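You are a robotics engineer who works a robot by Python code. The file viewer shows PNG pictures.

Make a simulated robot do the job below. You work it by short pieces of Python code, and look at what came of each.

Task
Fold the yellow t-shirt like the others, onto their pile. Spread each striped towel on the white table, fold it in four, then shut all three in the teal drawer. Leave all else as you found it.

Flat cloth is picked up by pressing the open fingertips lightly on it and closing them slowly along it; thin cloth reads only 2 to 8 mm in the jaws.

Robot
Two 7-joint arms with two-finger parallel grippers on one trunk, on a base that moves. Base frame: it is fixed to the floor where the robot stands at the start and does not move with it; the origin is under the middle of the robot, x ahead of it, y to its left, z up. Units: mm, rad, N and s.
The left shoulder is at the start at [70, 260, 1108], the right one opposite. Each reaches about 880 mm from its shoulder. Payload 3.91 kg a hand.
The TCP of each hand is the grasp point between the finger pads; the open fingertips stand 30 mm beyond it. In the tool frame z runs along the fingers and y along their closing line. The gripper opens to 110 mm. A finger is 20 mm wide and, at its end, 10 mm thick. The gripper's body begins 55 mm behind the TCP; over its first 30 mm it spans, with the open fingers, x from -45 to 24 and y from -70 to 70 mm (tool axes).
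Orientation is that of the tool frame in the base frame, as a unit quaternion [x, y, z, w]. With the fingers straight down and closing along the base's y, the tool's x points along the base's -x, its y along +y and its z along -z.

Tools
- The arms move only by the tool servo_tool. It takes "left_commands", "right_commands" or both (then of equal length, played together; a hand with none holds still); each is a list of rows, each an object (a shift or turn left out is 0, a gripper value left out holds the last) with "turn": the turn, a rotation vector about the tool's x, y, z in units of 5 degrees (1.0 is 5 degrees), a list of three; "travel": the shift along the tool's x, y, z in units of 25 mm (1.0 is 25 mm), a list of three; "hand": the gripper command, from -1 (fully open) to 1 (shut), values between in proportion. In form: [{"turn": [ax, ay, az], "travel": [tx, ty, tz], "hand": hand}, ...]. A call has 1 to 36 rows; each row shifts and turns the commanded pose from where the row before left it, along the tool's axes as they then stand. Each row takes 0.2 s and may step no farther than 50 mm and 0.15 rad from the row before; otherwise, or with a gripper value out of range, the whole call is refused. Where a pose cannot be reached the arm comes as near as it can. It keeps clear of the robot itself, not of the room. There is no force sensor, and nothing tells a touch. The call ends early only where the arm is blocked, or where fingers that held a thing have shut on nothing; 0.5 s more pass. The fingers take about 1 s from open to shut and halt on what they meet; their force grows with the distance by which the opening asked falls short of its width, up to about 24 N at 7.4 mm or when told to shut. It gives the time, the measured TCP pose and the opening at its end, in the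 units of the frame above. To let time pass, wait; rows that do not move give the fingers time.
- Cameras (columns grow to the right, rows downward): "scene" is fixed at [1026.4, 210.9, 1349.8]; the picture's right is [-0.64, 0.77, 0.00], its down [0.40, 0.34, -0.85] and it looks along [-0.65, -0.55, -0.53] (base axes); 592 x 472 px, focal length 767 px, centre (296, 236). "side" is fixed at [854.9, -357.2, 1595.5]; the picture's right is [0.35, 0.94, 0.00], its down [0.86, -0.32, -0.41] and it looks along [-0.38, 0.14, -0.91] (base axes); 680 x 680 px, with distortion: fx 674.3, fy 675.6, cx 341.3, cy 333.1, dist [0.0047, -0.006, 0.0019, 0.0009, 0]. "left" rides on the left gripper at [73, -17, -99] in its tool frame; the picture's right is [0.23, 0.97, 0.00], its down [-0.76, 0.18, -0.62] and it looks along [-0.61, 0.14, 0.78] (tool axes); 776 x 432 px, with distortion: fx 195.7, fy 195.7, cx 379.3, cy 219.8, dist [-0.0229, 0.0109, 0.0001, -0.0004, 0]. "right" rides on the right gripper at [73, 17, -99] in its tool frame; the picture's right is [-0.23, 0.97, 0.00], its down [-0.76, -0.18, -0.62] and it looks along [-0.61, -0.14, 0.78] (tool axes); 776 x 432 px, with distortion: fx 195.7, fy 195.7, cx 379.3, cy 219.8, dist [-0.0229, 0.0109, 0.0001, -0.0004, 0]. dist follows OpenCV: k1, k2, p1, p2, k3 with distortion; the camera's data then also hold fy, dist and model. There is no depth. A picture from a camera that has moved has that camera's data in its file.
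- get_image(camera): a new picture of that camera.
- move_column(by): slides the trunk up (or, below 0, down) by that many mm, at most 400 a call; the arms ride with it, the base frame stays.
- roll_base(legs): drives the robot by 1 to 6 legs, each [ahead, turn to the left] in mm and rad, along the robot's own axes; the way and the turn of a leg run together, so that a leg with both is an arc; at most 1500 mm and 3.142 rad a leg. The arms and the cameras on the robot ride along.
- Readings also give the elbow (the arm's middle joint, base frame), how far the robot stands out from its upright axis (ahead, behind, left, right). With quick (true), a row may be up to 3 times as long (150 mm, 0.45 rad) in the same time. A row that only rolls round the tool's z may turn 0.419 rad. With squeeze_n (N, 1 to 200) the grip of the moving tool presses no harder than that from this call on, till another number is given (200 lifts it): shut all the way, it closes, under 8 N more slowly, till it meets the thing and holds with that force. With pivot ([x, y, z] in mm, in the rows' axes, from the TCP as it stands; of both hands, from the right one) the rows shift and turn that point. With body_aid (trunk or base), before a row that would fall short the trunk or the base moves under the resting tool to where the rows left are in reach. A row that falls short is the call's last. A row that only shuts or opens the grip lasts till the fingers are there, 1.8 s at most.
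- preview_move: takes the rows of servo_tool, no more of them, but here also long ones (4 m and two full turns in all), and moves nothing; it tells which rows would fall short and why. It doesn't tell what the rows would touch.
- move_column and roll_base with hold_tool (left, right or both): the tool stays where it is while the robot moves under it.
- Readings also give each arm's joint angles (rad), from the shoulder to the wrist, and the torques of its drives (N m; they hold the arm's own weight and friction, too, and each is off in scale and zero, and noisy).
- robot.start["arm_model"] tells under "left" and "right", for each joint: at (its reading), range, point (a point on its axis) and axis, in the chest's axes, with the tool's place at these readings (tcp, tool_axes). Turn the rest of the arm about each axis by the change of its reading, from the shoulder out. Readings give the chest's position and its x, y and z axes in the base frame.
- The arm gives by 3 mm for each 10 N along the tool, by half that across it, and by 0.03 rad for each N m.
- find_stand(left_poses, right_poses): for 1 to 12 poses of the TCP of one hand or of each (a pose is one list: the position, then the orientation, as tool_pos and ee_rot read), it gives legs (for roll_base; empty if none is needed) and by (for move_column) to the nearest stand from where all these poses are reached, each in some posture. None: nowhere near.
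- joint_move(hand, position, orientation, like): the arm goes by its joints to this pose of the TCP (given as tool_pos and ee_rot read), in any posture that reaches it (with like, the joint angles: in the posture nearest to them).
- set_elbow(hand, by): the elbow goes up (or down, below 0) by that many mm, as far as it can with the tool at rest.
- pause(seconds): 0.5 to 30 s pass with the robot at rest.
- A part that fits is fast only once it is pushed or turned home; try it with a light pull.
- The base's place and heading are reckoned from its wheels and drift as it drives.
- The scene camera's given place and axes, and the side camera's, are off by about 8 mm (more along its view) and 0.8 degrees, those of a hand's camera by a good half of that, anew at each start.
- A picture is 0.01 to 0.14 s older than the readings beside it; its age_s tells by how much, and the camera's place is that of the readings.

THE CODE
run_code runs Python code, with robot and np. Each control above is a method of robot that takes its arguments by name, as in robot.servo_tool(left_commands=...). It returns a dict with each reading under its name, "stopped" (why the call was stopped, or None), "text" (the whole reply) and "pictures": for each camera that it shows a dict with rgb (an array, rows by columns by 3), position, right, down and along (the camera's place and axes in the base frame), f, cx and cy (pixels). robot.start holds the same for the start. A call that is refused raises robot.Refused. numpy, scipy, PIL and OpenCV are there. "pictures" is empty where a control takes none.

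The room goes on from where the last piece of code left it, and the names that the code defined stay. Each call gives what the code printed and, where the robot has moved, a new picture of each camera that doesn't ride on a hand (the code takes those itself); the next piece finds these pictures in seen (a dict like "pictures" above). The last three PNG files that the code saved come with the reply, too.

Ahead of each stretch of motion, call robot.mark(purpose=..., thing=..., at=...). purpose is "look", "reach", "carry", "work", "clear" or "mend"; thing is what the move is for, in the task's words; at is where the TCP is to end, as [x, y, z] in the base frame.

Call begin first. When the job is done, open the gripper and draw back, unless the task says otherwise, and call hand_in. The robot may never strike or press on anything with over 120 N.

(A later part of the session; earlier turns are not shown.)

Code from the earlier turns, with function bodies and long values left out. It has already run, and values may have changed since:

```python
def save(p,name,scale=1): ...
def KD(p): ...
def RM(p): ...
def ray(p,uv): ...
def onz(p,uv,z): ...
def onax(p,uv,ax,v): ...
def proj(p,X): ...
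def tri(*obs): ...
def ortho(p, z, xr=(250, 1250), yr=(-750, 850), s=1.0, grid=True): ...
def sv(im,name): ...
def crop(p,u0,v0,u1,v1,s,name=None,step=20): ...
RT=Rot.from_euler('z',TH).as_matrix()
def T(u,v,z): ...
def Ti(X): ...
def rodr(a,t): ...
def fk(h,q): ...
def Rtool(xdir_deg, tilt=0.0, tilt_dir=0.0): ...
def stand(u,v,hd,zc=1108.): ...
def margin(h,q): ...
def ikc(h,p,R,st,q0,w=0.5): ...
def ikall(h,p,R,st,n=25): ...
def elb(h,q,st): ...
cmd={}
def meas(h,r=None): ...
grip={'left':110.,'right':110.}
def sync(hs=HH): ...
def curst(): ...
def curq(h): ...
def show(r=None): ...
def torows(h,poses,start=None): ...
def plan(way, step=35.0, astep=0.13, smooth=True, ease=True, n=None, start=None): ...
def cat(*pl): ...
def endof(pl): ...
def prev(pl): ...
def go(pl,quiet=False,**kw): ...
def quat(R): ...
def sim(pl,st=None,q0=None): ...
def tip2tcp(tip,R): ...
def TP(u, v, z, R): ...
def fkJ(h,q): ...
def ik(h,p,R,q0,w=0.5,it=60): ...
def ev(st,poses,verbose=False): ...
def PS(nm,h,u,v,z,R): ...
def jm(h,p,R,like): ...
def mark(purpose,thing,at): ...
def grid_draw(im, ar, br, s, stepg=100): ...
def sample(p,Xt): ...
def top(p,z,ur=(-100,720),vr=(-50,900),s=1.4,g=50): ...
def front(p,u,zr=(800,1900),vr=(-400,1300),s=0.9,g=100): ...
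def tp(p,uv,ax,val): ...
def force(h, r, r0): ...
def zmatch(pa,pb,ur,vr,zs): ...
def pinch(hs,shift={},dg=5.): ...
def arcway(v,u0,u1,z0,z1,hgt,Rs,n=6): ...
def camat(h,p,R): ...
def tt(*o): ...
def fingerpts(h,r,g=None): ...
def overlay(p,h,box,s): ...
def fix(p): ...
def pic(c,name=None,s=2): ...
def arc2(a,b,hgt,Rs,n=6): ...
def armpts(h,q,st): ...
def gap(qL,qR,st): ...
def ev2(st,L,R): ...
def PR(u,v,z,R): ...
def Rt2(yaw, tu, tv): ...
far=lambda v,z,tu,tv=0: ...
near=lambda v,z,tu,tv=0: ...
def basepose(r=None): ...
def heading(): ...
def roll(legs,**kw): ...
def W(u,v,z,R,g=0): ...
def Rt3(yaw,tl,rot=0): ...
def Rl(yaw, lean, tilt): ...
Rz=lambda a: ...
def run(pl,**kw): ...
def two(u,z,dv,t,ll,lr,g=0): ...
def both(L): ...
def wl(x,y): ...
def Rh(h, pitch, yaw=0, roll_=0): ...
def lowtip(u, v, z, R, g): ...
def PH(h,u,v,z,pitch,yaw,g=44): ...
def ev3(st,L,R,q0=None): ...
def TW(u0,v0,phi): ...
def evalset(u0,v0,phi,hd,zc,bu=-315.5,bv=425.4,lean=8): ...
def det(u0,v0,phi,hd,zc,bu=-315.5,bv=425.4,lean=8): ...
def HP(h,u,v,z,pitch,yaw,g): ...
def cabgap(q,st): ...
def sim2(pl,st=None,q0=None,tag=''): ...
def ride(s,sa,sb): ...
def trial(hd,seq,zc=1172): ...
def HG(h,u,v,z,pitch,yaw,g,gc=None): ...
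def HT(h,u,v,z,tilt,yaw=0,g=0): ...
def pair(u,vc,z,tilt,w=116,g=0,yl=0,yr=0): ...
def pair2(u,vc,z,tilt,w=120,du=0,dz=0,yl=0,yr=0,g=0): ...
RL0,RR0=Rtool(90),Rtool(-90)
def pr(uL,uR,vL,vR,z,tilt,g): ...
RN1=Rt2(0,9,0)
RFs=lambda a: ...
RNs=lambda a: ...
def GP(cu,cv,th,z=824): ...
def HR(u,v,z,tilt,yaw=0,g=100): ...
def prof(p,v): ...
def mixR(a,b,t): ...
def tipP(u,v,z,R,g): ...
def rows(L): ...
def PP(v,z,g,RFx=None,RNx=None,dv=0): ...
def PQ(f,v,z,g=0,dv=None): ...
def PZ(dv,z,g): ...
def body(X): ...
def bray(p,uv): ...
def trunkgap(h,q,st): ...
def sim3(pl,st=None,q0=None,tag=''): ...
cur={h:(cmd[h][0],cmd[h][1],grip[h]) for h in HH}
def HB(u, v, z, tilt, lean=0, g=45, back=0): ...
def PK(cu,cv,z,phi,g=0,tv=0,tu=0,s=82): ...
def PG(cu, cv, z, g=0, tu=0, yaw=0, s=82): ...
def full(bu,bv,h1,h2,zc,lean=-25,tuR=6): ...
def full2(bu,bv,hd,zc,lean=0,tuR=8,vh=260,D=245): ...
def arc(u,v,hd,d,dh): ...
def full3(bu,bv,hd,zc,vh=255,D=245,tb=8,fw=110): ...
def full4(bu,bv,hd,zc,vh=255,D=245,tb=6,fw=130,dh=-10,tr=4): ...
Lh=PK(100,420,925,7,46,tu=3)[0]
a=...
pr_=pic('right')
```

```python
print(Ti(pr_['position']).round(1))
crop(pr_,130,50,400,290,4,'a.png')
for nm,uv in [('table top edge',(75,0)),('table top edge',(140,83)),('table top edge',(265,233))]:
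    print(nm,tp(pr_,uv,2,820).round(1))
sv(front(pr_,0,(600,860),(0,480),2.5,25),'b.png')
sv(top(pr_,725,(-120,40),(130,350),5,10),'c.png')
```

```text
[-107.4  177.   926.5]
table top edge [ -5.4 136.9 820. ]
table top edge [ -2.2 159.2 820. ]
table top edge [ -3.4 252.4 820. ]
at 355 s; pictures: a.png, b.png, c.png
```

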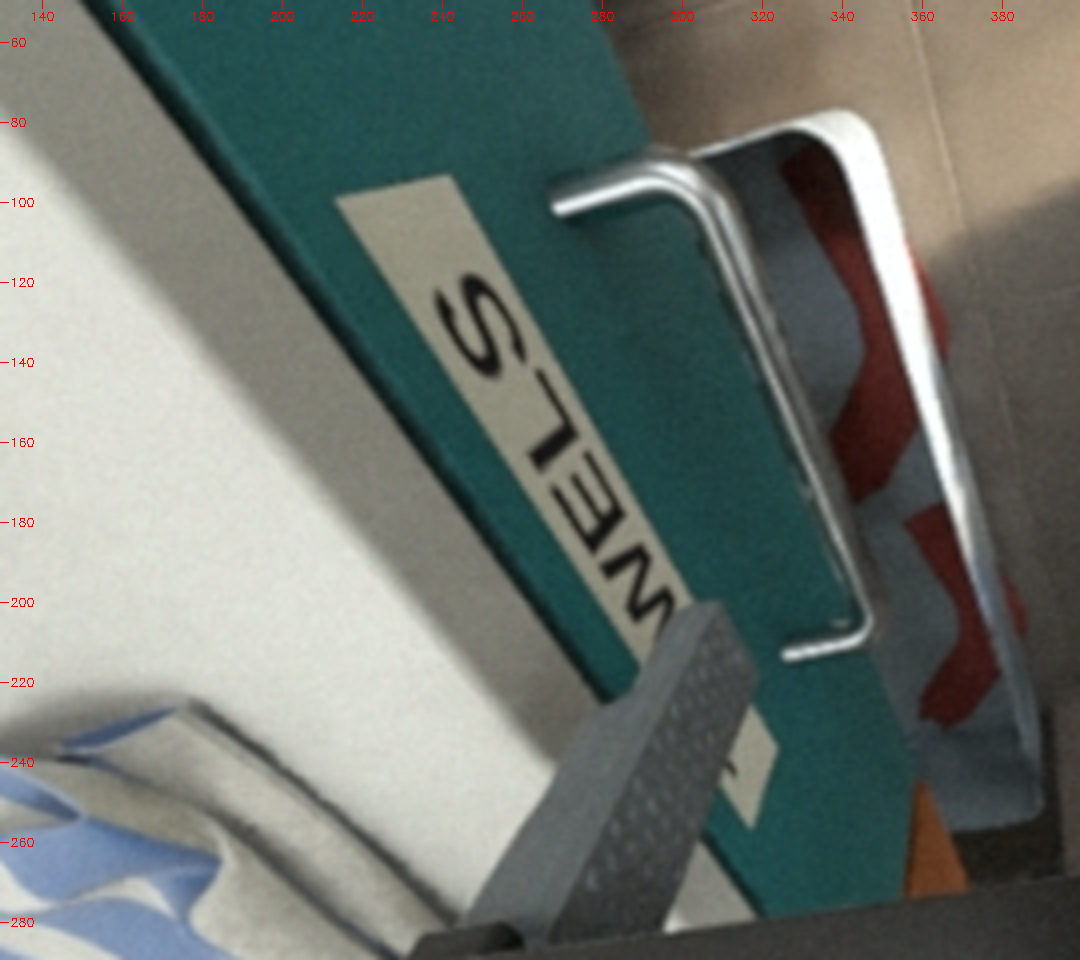

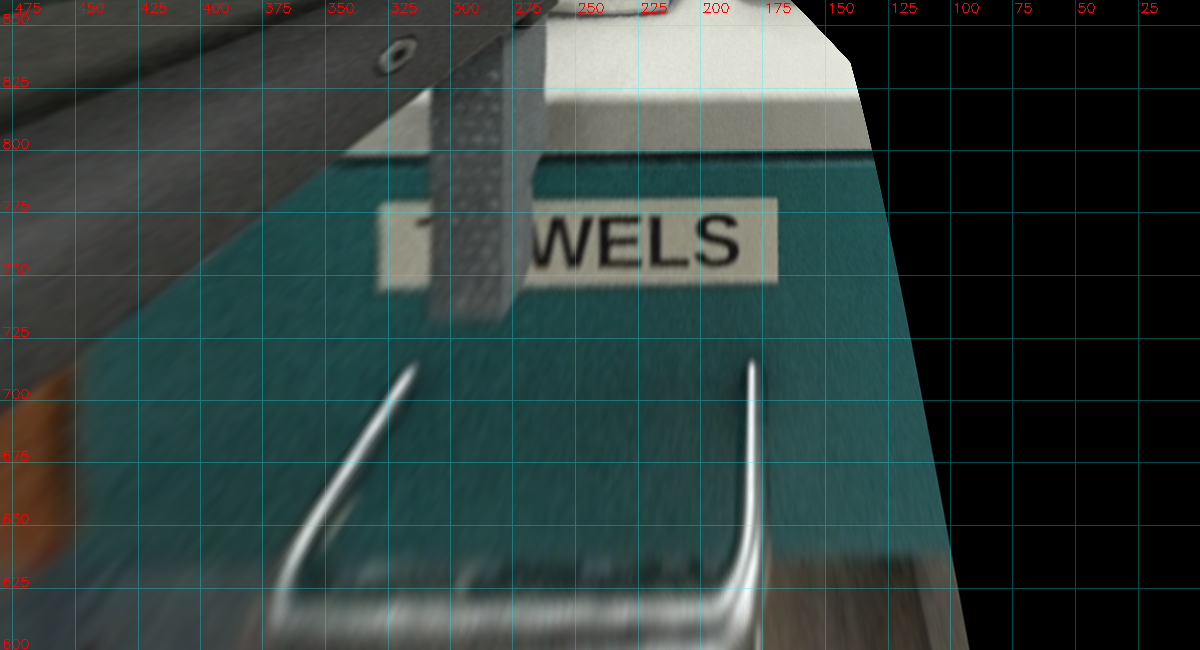

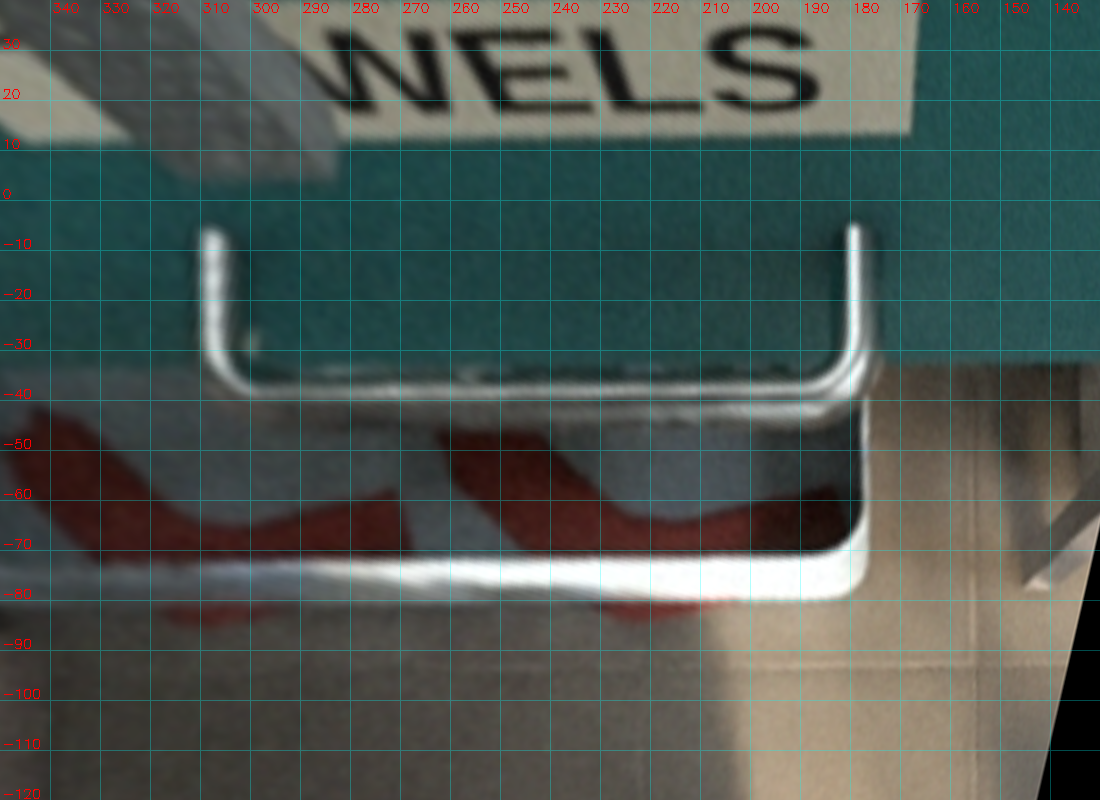

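```python
dn=plan({'right':[W(-84,247,760,RR0,110),W(-82.5,246,703,RR0,110)]},step=25)
sim3(dn,tag='dn');run(dn)
pr_=pic('right');crop(pr_,130,50,500,290,3,'a.png')
```

```text
dn cab 182 gap 190 trunk 114 elbU -226 jump 0.06 | r e0 m0.34(j2) [1.48, -0.06, -2.13, 1.38, -1.02, 0.01, 0.95] elb[-224, 105, 1123]
preview 5 rows: every row is in reach
left T [180.  429.9 955.7] err [0.2 0.1 0.2] rot 0.3 open 46.0 q [1.94, 0.37, -2.22, 1.32, -1.15, 0.4, 0.0] elb [  43.  627. 1287.] tq [22.98, -2.96, 5.81, -2.88, -0.18, -0.22, -0.08]
right T [-82.4 246.1 733.4] err [0.1 0.1 0.4] rot 0.3 open 109.9 q [1.48, -0.06, -2.14, 1.39, -1.0, 0.01, 0.96] elb [-223.  106. 1126.] tq [21.77, -0.52, 4.94, -0.13, -0.32, 0.1, 0.14]
t 356.3 base [-503.2  513.1] -29.6 chest z 1175.3
at 356 s; pictures: scene, side, a.png
```

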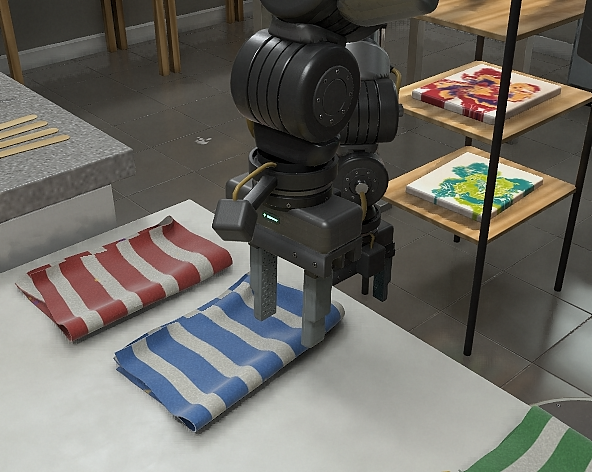

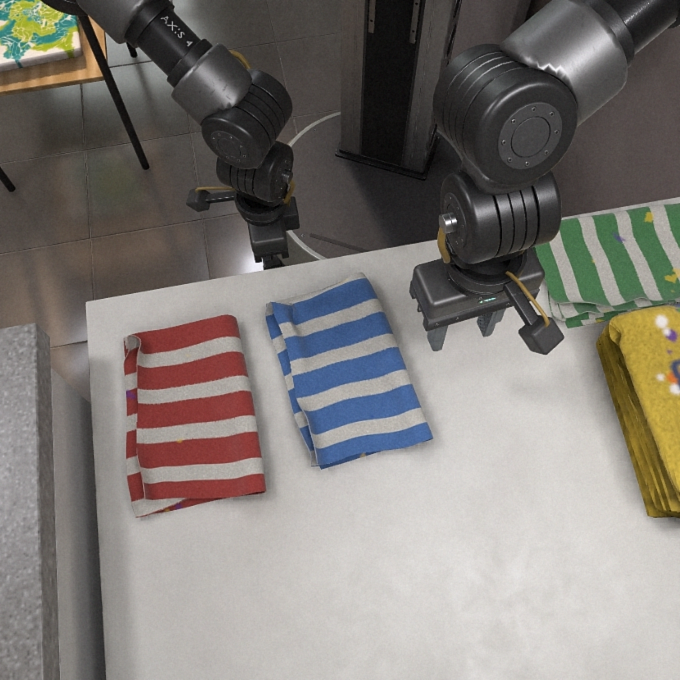

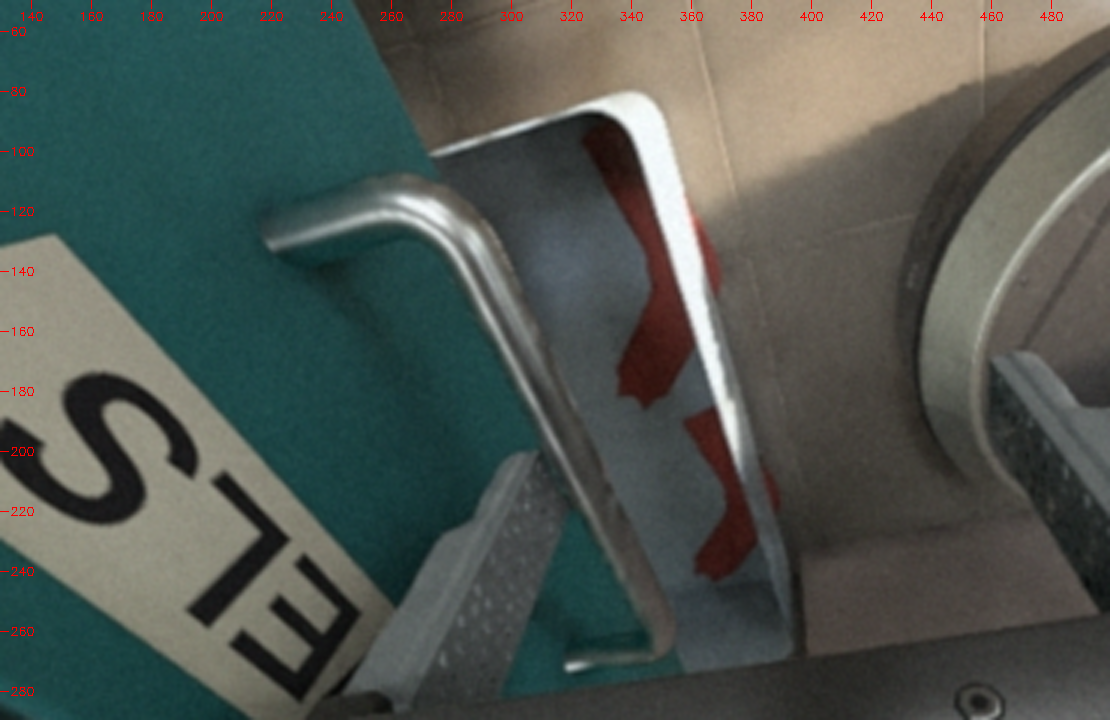

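```python
for u_ in (0,-4):
    print(u_,tp(pr_,(219,127),0,u_).round(1),tp(pr_,(319,270),0,u_).round(1),tp(pr_,(148,128),0,u_).round(1))
zb=tp(pr_,(219,127),0,0)[2]
print(tp(pr_,(325,200),2,zb).round(1))
assert zb>709
mark('work','teal drawer: pull open',TP(-288,246,703,RR0))
pu=plan({'right':[W(-94,246,703,RR0,110)]},step=8,ease=False)
pu=cat(pu,plan({'right':[W(-288,246,703,RR0,110)]},step=26,start=endof(pu)))
sim3(pu,tag='pull');run(pu)
pr_=pic('right');save(pr_,'a.png',1.6)
crop(pic('side'),80,120,480,340,3,'b.png')
```

```text
0 [  0.  176.8 708.3] [  0.  317.2 705.8] [  0.  168.9 744. ]
-4 [ -4.  176.6 713.3] [ -4.  311.2 710.9] [ -4.  169.  747.5]
[-40.7 237.9 708.3]
Traceback (most recent call last):
  File "code177", line 5, in <module>
    assert zb>709
           ^^^^^^
AssertionError
at 356 s; pictures: none, as the robot has not moved
```

```python
mark('work','teal drawer: pull open',TP(-290,246,693,RR0))
pu=plan({'right':[W(-84,246,694,RR0,110),W(-96,246,693,RR0,110)]},step=9,ease=False)
pu=cat(pu,plan({'right':[W(-290,246,693,RR0,110)]},step=26,start=endof(pu)))
sim3(pu,tag='pull');run(pu)
pr_=pic('right');save(pr_,'a.png',1.6)
crop(pic('side'),80,120,480,340,3,'b.png')
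```

```text
pull cab 181 gap 196 trunk 113 elbU -269 jump 0.11 | r e0 m0.34(j2) [1.4, 0.16, -2.19, 2.14, -1.08, -0.48, 1.38] elb[-270, 34, 1092]
preview 12 rows: every row is in reach
left T [180.2 429.8 955.8] err [0.3 0.  0.3] rot 0.3 open 46.0 q [1.94, 0.37, -2.22, 1.32, -1.16, 0.4, 0.0] elb [  43.  627. 1286.] tq [22.75, -3.09, 6.25, -2.3, -0.08, -0.31, -0.12]
right T [-289.9  245.8  723.8] err [ 0.1 -0.2  0.8] rot 0.4 open 109.9 q [1.42, 0.15, -2.22, 2.15, -1.06, -0.48, 1.4] elb [-266.   37. 1098.] tq [16.89, -0.46, 3.75, 3.17, -0.25, 0.58, 0.11]
t 359.2 base [-503.2  513.1] -29.6 chest z 1173.5
at 359 s; pictures: scene, side, a.png, b.png
```

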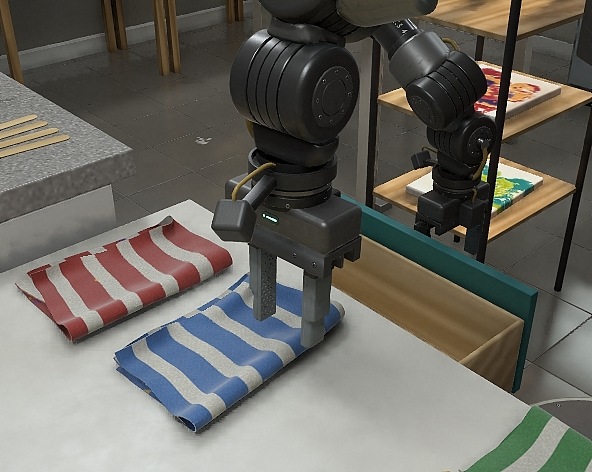

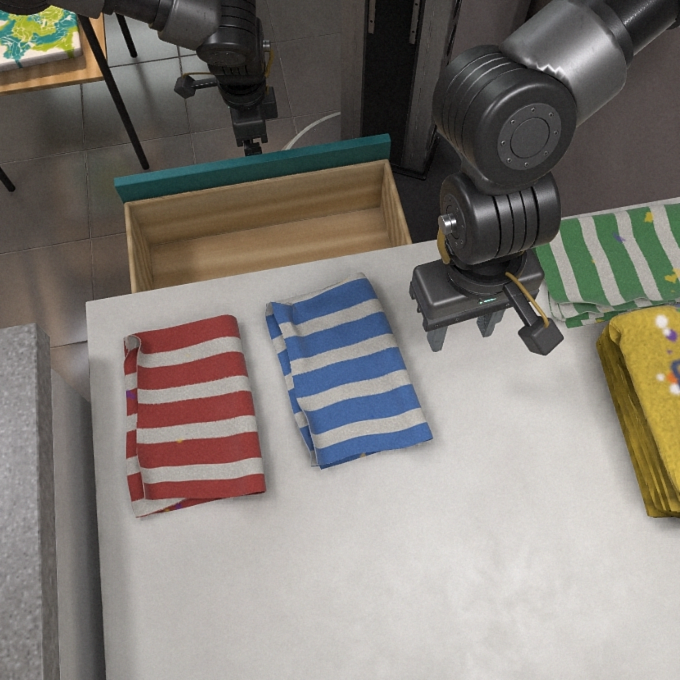

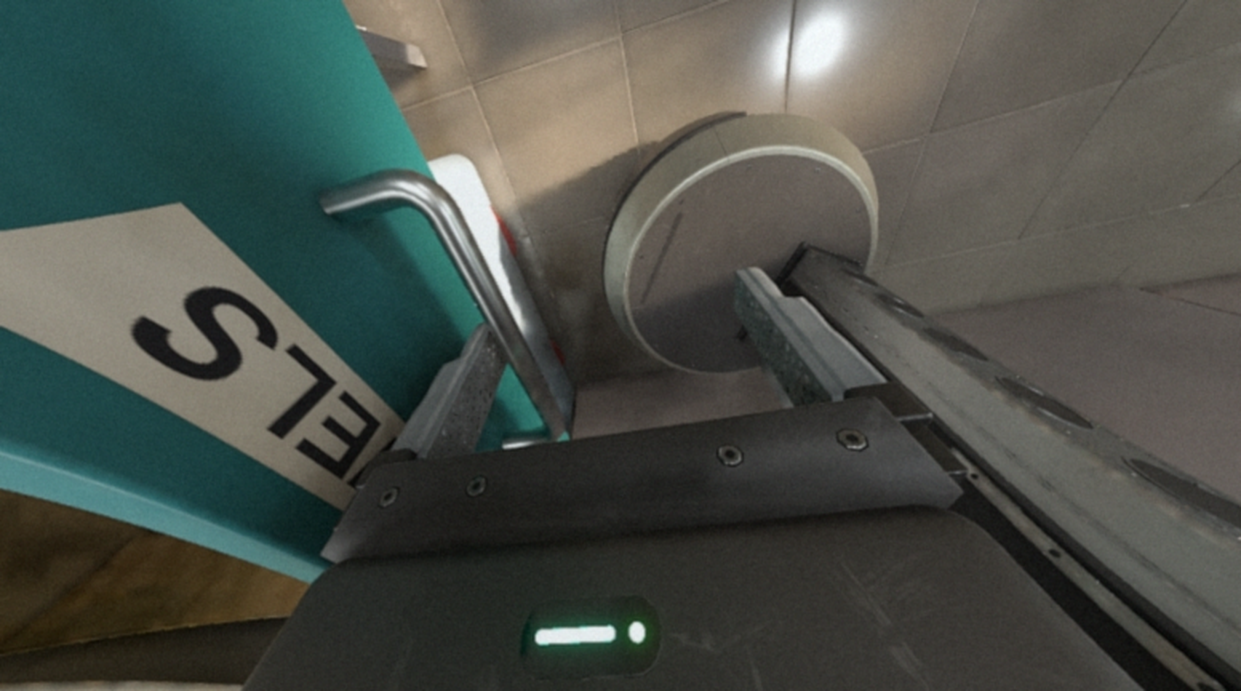

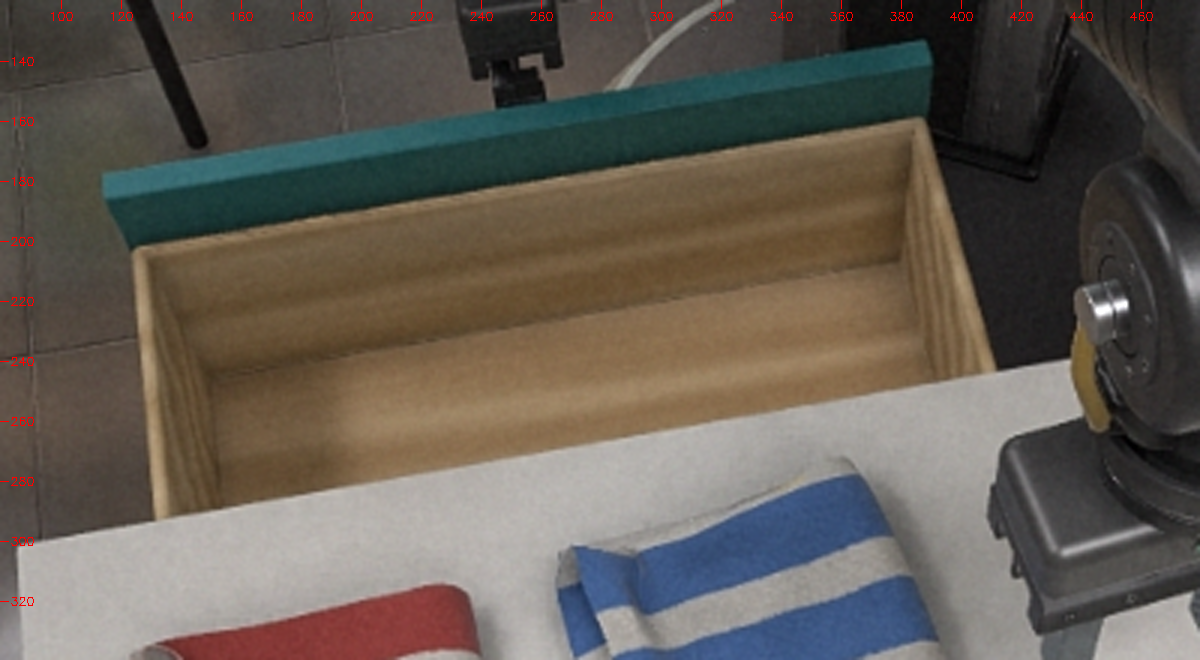

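```python
ps=pic('side');pc=pic('scene')
crop(pc,400,230,560,410,5,'a.png')
X,e=tt((ps,(390,141)),(pc,(531,295)));print('panel top inner-left',X,e)
X2,e=tt((ps,(386.5,159)),(pc,(523,320)));print('box top left',X2,e)
ui=X2[0]+5
for uv in [(381,207),(150,244),(383,161),(127,204)]: print(uv,tp(ps,uv,0,ui).round(1))
for uv in [(114,177),(389,133),(114,185)]: print(uv,tp(ps,uv,2,X[2]).round(1))
for uv in [(411,243),(130,292)]: print(uv,tp(ps,uv,2,X2[2]).round(1))
```

```text
panel top inner-left [-195.  448.  793.] [2.9, 2.9]
box top left [-193.  445.  753.] [3.2, 3.2]
(381, 207) [-188.   441.6  639.4]
(150, 244) [-188.    53.2  647.3]
(383, 161) [-188.   437.9  762. ]
(127, 204) [-188.    48.5  761.1]
(114, 177) [-214.8   40.8  793. ]
(389, 133) [-213.3  451.2  793. ]
(114, 185) [-200.6   39.9  793. ]
(411, 243) [-43.  446.9 753. ]
(130, 292) [-44.2  40.1 753. ]
at 359 s; pictures: a.png
```

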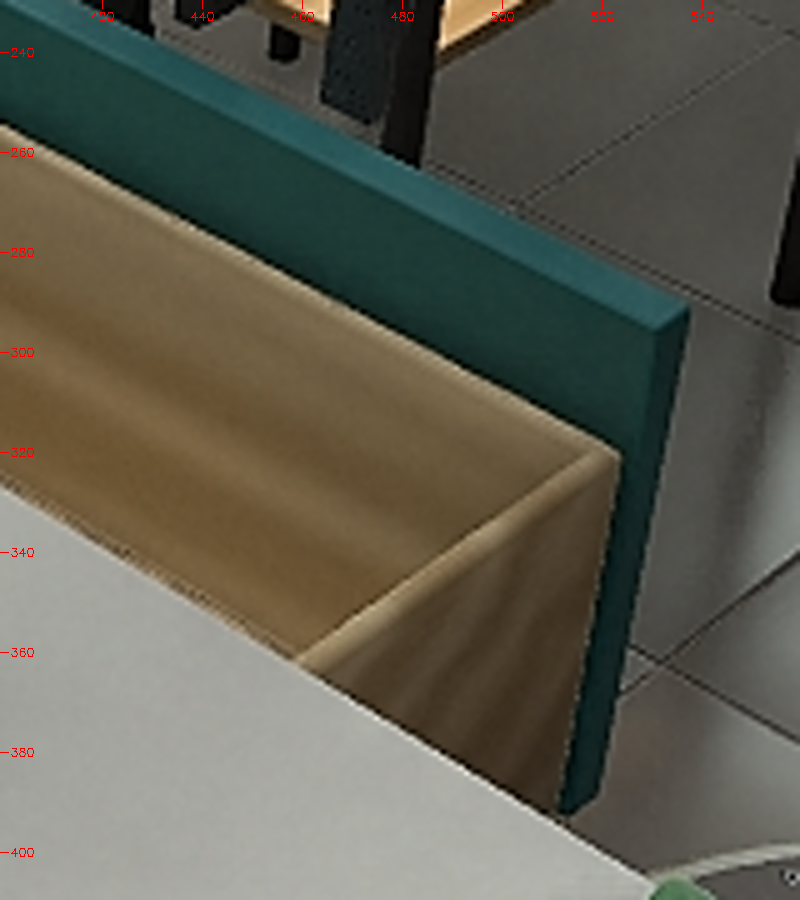

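```python
sv(top(ps,835,(-20,330),(0,450),2.6,25),'a.png')
pl_=pic('left');sv(top(pl_,835,(-20,330),(200,560),2.6,25),'b.png')
pu=plan({'right':[W(-346,246,693,RR0,110)]},step=20,ease=True)
q=sim3(pu,tag='pull')
s1={'left':(cmd['left'][0],cmd['left'][1],grip['left']),'right':pu['right'][-1]}
L0=s1['left']
B1=PK(150,360,868,7,46,tu=3)
ex=plan(both([(L0,W(-343,246,725,Rt2(-90,-3,0),110)),(L0,W(-335,246,770,Rt2(-90,-9,0),90)),(L0,W(-300,250,815,Rt2(-82,-12,0),65)),(L0,W(-190,275,865,Rt2(-52,-2,0),46)),(PK(150,375,900,7,46,tu=3)[0],W(10,335,895,Rt2(-8,10,0),46)),B1]),start=s1)
q=sim3(ex,None,q,'exit');print(len(ex['left']))
```

```text
pull cab 181 gap 364 trunk 91 elbU -274 jump 0.05 | r e0 m0.22(j4) [1.36, 0.17, -2.25, 2.29, -1.13, -0.63, 1.54] elb[-275, 33, 1074]
exit cab 181 gap 25 trunk 78 elbU -267 jump 0.23 | l e0 m0.26(j3) [1.69, 0.08, -2.3, 0.63, -1.18, 0.6, -0.29] elb[20, 517, 1198] | r e0 m0.02(j2) [1.71, -0.38, -1.96, 0.94, -1.11, 0.22, -0.81] elb[-194, 225, 1209]
18
at 359 s; pictures: a.png, b.png
```

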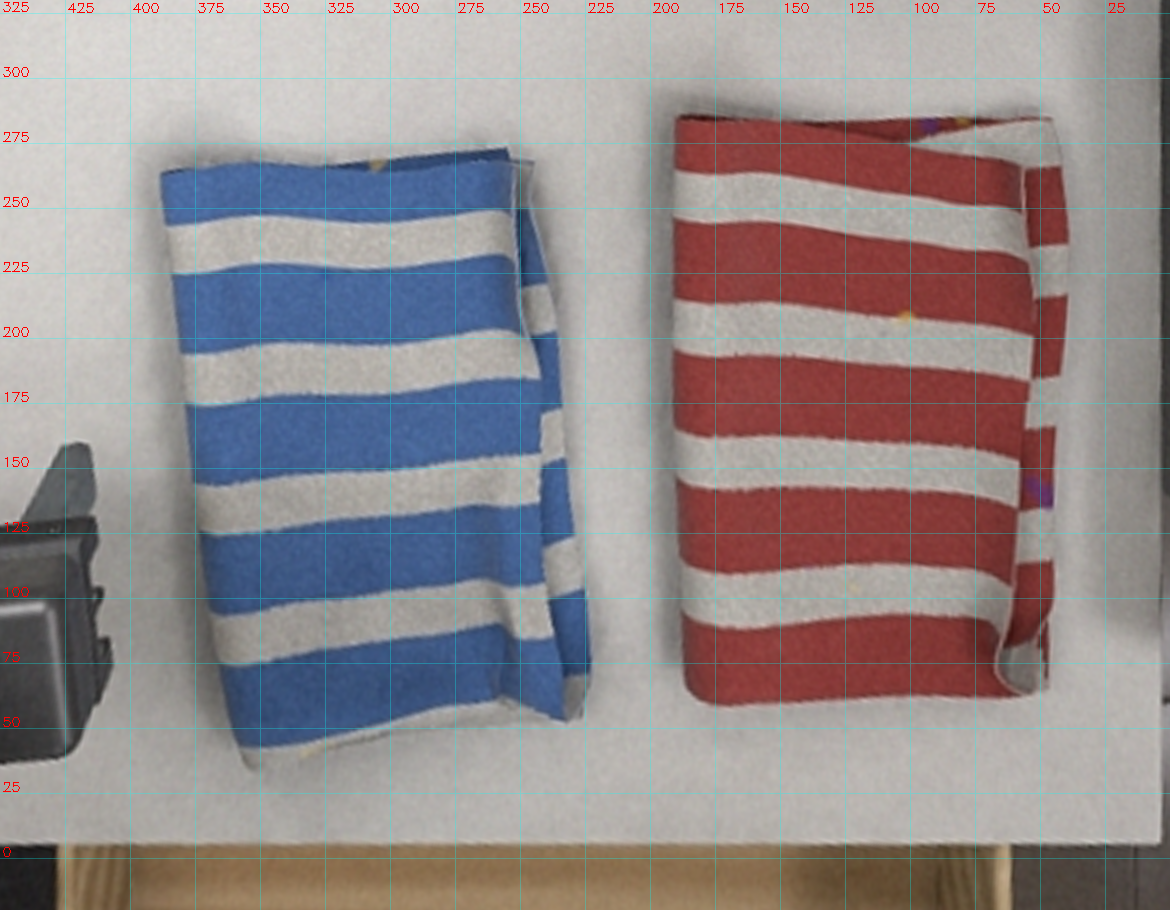

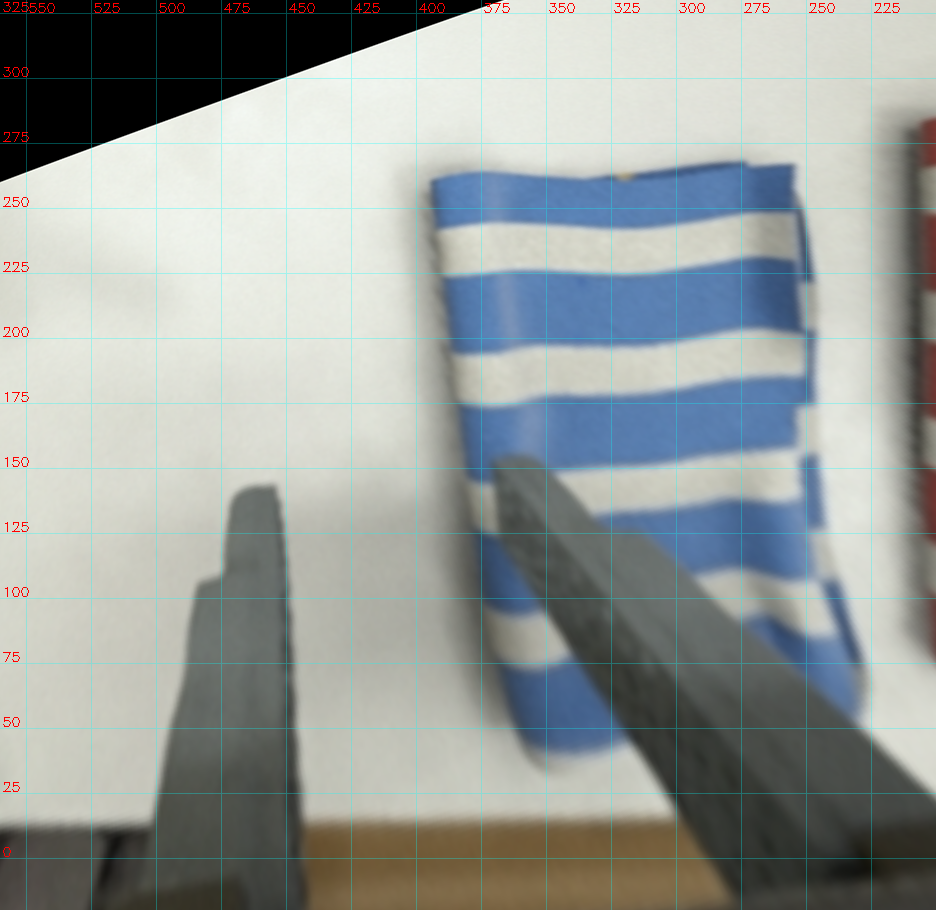

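```python
cB=(155,357.5);phB=7.6;sB=80
def PB(z,g=50,d=0,tu=3): return PK(cB[0]+d*np.sin(np.radians(phB)),cB[1]-d*np.cos(np.radians(phB)),z,phB,g,tu=tu,s=sB)
ex=plan(both([(L0,W(-343,246,725,Rt2(-90,-3,0),110)),(L0,W(-335,246,770,Rt2(-90,-9,0),90)),(L0,W(-300,250,815,Rt2(-82,-12,0),65)),(L0,W(-190,275,865,Rt2(-52,-2,0),50)),(PK(150,372,900,7,50,tu=3)[0],W(10,330,895,Rt2(-8,10,0),50)),PB(868)]),start=s1)
q=sim3(pu,tag='pull');q=sim3(ex,None,q,'exit')
dn=plan(both([PB(823)]),start=endof(ex),step=12);q=sim3(dn,None,q,'down')
up=plan(both([PB(823,0,22),PB(960,0,60)]),start=endof(dn));q=sim3(up,None,q,'up')
pu2={'left':[L0]*len(pu['right']),'right':pu['right']}
prev(cat(pu2,ex,dn,up))
```

```text
pull cab 181 gap 364 trunk 91 elbU -274 jump 0.05 | r e0 m0.22(j4) [1.36, 0.17, -2.25, 2.29, -1.13, -0.63, 1.54] elb[-275, 33, 1074]
exit cab 181 gap 15 trunk 78 elbU -267 jump 0.31 | l e0 m0.23(j3) [1.68, 0.05, -2.33, 0.56, -1.19, 0.64, -0.31] elb[15, 509, 1192] | r e1 m0.02(j2) [1.6, -0.38, -1.73, 0.79, -1.29, 0.03, -1.03] elb[-192, 227, 1179]
down cab 181 gap 14 trunk 77 elbU -193 jump 0.04 | l e0 m0.22(j3) [1.58, 0.02, -2.34, 0.45, -1.15, 0.63, -0.33] elb[9, 498, 1153] | r e3 m0.02(j2) [1.47, -0.38, -1.63, 0.71, -1.29, -0.13, -1.15] elb[-194, 228, 1137]
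up cab 181 gap -6 trunk 77 elbU -208 jump 0.25 | l e40 m0.02(j3) [1.87, -0.04, -2.55, 0.67, -0.98, 0.93, -0.01] elb[-9, 488, 1260] | r e1 m0.02(j2) [1.9, -0.3, -2.03, 0.93, -1.11, 0.46, -0.89] elb[-208, 201, 1275]
preview 35 rows: left hand would fall short: row 30, 31, 32, 33, 34, 35 (row 30: joint 3 at its end (1 is at the shoulder); short by 5.0 mm and 0.0 rad; another posture of the arm reaches the last pose; with body_aid the robot looks for a place from which the rows are in reach)
at 359 s; pictures: scene, side
```

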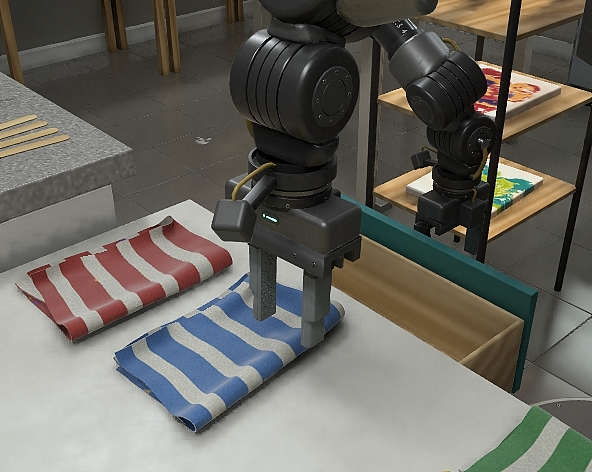

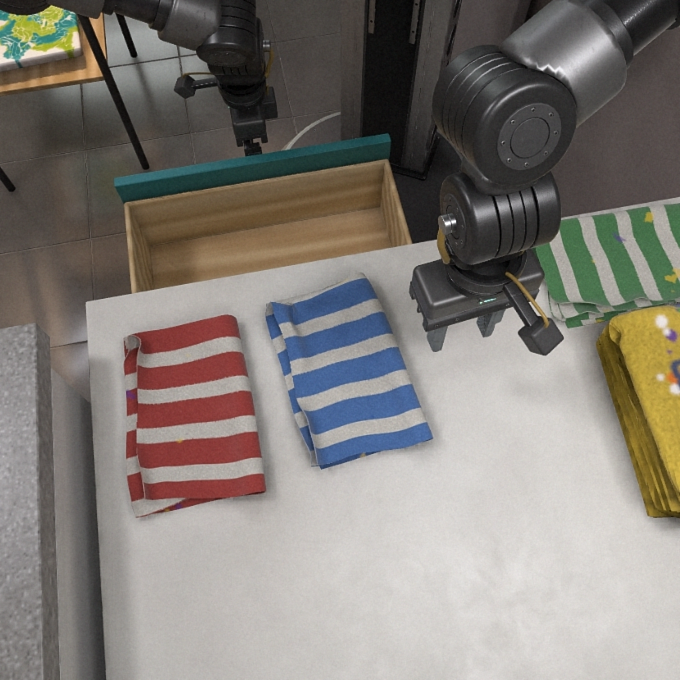

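```python
VC=245
def LAY(z0,ph=90):  # z0: height of the surface that the packet is laid on
    return [PK(-52,VC,935,ph,s=80),PK(-52,VC,z0+130,ph,s=80),PK(-150,VC,z0+35,ph,s=80),PK(-172,VC,z0+35,ph,30,s=80),PK(-172,VC,z0+100,ph,30,s=80),PK(-120,VC,850,ph,40,s=80)]
def near(fw,dh,zc=1173):
    S2=arc(-503.2,513.1,-29.6,fw,dh);print('=====',np.round(S2),zc)
    st=stand(*S2,zc)
    ex=plan(both([(L0,W(-343,246,725,Rt2(-90,-3,0),110)),(L0,W(-335,246,770,Rt2(-90,-9,0),90)),(L0,W(-300,250,815,Rt2(-82,-12,0),65)),(L0,W(-150,330,890,Rt2(-30,4,0),50))]),start=s1)
    q=sim3(pu,tag='pull');q=sim3(ex,None,q,'exit')
    s2=ride(endof(ex),curst(),st);print([Ti(x[0]).round() for x in s2.values()])
    a=plan(both([PB(868,tu=0),PB(823,tu=0),PB(823,0,22,tu=0),PB(960,0,60,tu=0)]),start=s2);q=sim3(a,st,q,'blue')
    a=plan(both([PK(60,275,960,48,s=80)]+LAY(643)),start=endof(a));q=sim3(a,st,q,' lay')
    a=plan(both([PK(40,205,900,45,50),PK(167,174,868,0,50,tu=3,s=80),PK(167,174,823,0,50,tu=3,s=80),PK(160,125,960,0,tu=3,s=80)]),start=endof(a));q=sim3(a,st,q,'red')
    a=plan(both([PK(50,190,960,48,s=80)]+LAY(660)),start=endof(a));q=sim3(a,st,q,' lay')
    Rw=W(-40,200,880,Rz(90)@RN1,46)
    f=plan(both([(W(80,640,880,Rt2(90,0,0),100),Rw),(W(80,640,825,Rt2(90,0,0),100),Rw),(W(100,300,825,Rt2(90,0,0),100),W(-30,110,880,Rz(90)@RN1,46))]),start=endof(a))
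    q=sim3(f,st,q,'slide')
    f=plan(both([PK(44,350,868,90,46),PK(44,350,823,90,46),PK(90,350,960,90)]+LAY(677)),start=endof(f));q=sim3(f,st,q,'green')
    return q,endof(f),st
o1=near(130,0);o2=near(125,-4);o3=near(140,-3,1200)
```

```text
===== [-390.  449.  -30.] 1173
pull cab 181 gap 364 trunk 91 elbU -274 jump 0.05 | r e0 m0.22(j4) [1.36, 0.17, -2.25, 2.29, -1.13, -0.63, 1.54] elb[-275, 33, 1074]
exit cab 181 gap 204 trunk 88 elbU -267 jump 0.18 | l e0 m0.32(j5) [1.94, 0.37, -2.23, 1.32, -1.14, 0.41, 0.01] elb[42, 627, 1287] | r e0 m0.16(j4) [1.93, -0.1, -1.95, 2.0, -1.05, 0.09, 0.5] elb[-232, 130, 1295]
[array([293., 373., 955.]), array([-39., 271., 920.])]
blue cab 241 gap 33 trunk 80 elbU -115 jump 0.19 | l e0 m0.32(j5) [2.01, 0.23, -2.22, 1.33, -1.14, 0.54, 0.16] elb[131, 522, 1314] | r e0 m0.07(j2) [2.0, -0.18, -1.88, 1.54, -1.11, 0.29, -0.45] elb[-115, 107, 1316]
 lay cab 241 gap 29 trunk 53 elbU -213 jump 0.26 | l e0 m0.05(j7) [1.82, -0.13, -1.94, 2.3, -1.11, -0.08, 2.89] elb[77, 394, 1253] | r e0 m0.22(j4) [1.77, 0.37, -1.98, 2.24, -1.04, -0.02, -1.84] elb[-199, -83, 1233]
red cab 241 gap -9 trunk 80 elbU -206 jump 0.21 | l e30 m0.02(j2) [1.78, -0.38, -2.55, 0.37, -1.2, 0.97, -0.16] elb[19, 335, 1219] | r e0 m0.28(j4) [2.0, 0.15, -1.99, 1.65, -1.06, 0.22, -0.56] elb[-167, -9, 1318]
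 lay cab 241 gap -2 trunk 50 elbU -212 jump 0.29 | l e15 m0.02(j2) [1.82, -0.13, -1.94, 2.3, -1.11, -0.08, 2.89] elb[77, 394, 1253] | r e0 m0.20(j4) [1.78, 0.36, -1.99, 2.24, -1.03, -0.02, -1.84] elb[-199, -82, 1236]
slide cab 80 gap 51 trunk 81 elbU -201 jump 0.43 | l e33 m0.02(j3) [1.77, 0.21, -2.1, 1.76, -1.06, 0.1, 2.05] elb[148, 503, 1232] | r e0 m0.29(j4) [1.86, 0.35, -2.03, 1.87, -1.02, 0.24, -2.14] elb[-202, -77, 1263]
green cab 237 gap 33 trunk 49 elbU -205 jump 0.18 | l e0 m0.02(j7) [1.82, -0.13, -1.94, 2.3, -1.11, -0.08, 2.89] elb[77, 394, 1252] | r e0 m0.19(j4) [1.79, 0.36, -2.01, 2.24, -1.01, -0.02, -1.84] elb[-199, -81, 1239]
===== [-397.  448.  -34.] 1173
pull cab 181 gap 364 trunk 91 elbU -274 jump 0.05 | r e0 m0.22(j4) [1.36, 0.17, -2.25, 2.29, -1.13, -0.63, 1.54] elb[-275, 33, 1074]
exit cab 181 gap 204 trunk 88 elbU -267 jump 0.18 | l e0 m0.32(j5) [1.94, 0.37, -2.23, 1.32, -1.14, 0.41, 0.01] elb[42, 627, 1287] | r e0 m0.16(j4) [1.93, -0.1, -1.95, 2.0, -1.05, 0.09, 0.5] elb[-232, 130, 1295]
[array([279., 324., 955.]), array([-59., 246., 920.])]
blue cab 256 gap 33 trunk 74 elbU -143 jump 0.24 | l e0 m0.32(j5) [2.03, 0.34, -2.23, 1.41, -1.15, 0.5, 0.18] elb[142, 525, 1317] | r e3 m0.02(j2) [1.98, -0.28, -1.87, 1.41, -1.13, 0.32, -0.54] elb[-134, 121, 1307]
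 lay cab 256 gap 29 trunk 58 elbU -230 jump 0.39 | l e4 m0.02(j5) [1.85, -0.08, -2.0, 2.36, -1.06, -0.11, 2.94] elb[76, 375, 1264] | r e0 m0.16(j2) [1.77, 0.28, -1.97, 2.15, -1.03, 0.03, -1.9] elb[-219, -74, 1234]
red cab 256 gap 2 trunk 92 elbU -224 jump 0.20 | l e19 m0.02(j3) [1.86, -0.24, -2.55, 0.61, -1.05, 0.97, 0.02] elb[42, 339, 1251] | r e0 m0.33(j2) [1.98, 0.04, -1.98, 1.53, -1.07, 0.25, -0.63] elb[-181, 7, 1311]
 lay cab 256 gap 9 trunk 58 elbU -227 jump 0.37 | l e7 m0.02(j3) [1.85, -0.08, -2.0, 2.36, -1.06, -0.11, 2.94] elb[76, 375, 1264] | r e0 m0.29(j4) [1.78, 0.27, -1.98, 2.15, -1.02, 0.03, -1.9] elb[-219, -73, 1238]
slide cab 76 gap 51 trunk 71 elbU -215 jump 0.50 | l e44 m0.02(j3) [1.78, 0.31, -2.11, 1.83, -1.06, 0.07, 2.07] elb[158, 499, 1233] | r e0 m0.38(j4) [1.85, 0.24, -2.02, 1.77, -1.01, 0.29, -2.19] elb[-215, -62, 1263]
green cab 244 gap 28 trunk 56 elbU -223 jump 0.88 | l e8 m0.02(j2) [1.9, -0.1, -2.05, 2.36, -0.98, -0.11, 2.94] elb[67, 372, 1279] | r e0 m0.13(j2) [1.79, 0.27, -2.0, 2.15, -1.0, 0.03, -1.9] elb[-218, -72, 1241]
===== [-383.  441.  -33.] 1200
pull cab 181 gap 364 trunk 91 elbU -274 jump 0.05 | r e0 m0.22(j4) [1.36, 0.17, -2.25, 2.29, -1.13, -0.63, 1.54] elb[-275, 33, 1074]
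exit cab 181 gap 204 trunk 88 elbU -267 jump 0.18 | l e0 m0.32(j5) [1.94, 0.37, -2.23, 1.32, -1.14, 0.41, 0.01] elb[42, 627, 1287] | r e0 m0.16(j4) [1.93, -0.1, -1.95, 2.0, -1.05, 0.09, 0.5] elb[-232, 130, 1295]
[array([294., 329., 982.]), array([-42., 245., 947.])]
blue cab 259 gap 33 trunk 77 elbU -122 jump 0.21 | l e0 m0.32(j5) [1.98, 0.35, -2.2, 1.47, -1.12, 0.43, 0.23] elb[160, 527, 1329] | r e0 m0.02(j2) [1.93, -0.26, -1.87, 1.5, -1.13, 0.23, -0.48] elb[-112, 106, 1317]
 lay cab 259 gap 29 trunk 48 elbU -222 jump 0.48 | l e4 m0.02(j5) [1.77, -0.14, -2.04, 2.35, -1.07, -0.18, 2.96] elb[81, 358, 1261] | r e0 m0.18(j2) [1.69, 0.29, -1.98, 2.19, -1.05, -0.07, -1.88] elb[-198, -84, 1233]
red cab 259 gap 11 trunk 86 elbU -202 jump 0.20 | l e3 m0.02(j3) [1.79, -0.29, -2.55, 0.52, -1.11, 0.93, -0.05] elb[48, 327, 1252] | r e0 m0.34(j4) [1.93, 0.08, -1.97, 1.62, -1.07, 0.16, -0.58] elb[-163, -11, 1322]
 lay cab 259 gap 20 trunk 47 elbU -216 jump 0.79 | l e6 m0.02(j5) [1.77, -0.14, -2.04, 2.35, -1.07, -0.18, 2.96] elb[81, 358, 1261] | r e0 m0.27(j4) [1.7, 0.29, -1.99, 2.19, -1.03, -0.07, -1.88] elb[-197, -83, 1236]
slide cab 88 gap 51 trunk 72 elbU -197 jump 0.60 | l e44 m0.02(j3) [1.71, 0.29, -2.1, 1.83, -1.06, 0.01, 2.08] elb[171, 493, 1235] | r e0 m0.34(j4) [1.79, 0.28, -2.02, 1.83, -1.01, 0.2, -2.16] elb[-198, -77, 1268]
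green cab 254 gap 28 trunk 47 elbU -212 jump 0.87 | l e8 m0.02(j2) [1.78, -0.14, -2.04, 2.35, -1.07, -0.18, 2.96] elb[81, 358, 1262] | r e0 m0.18(j2) [1.71, 0.29, -2.0, 2.19, -1.02, -0.07, -1.88] elb[-196, -82, 1238]
at 359 s; pictures: none, as the robot has not moved
```

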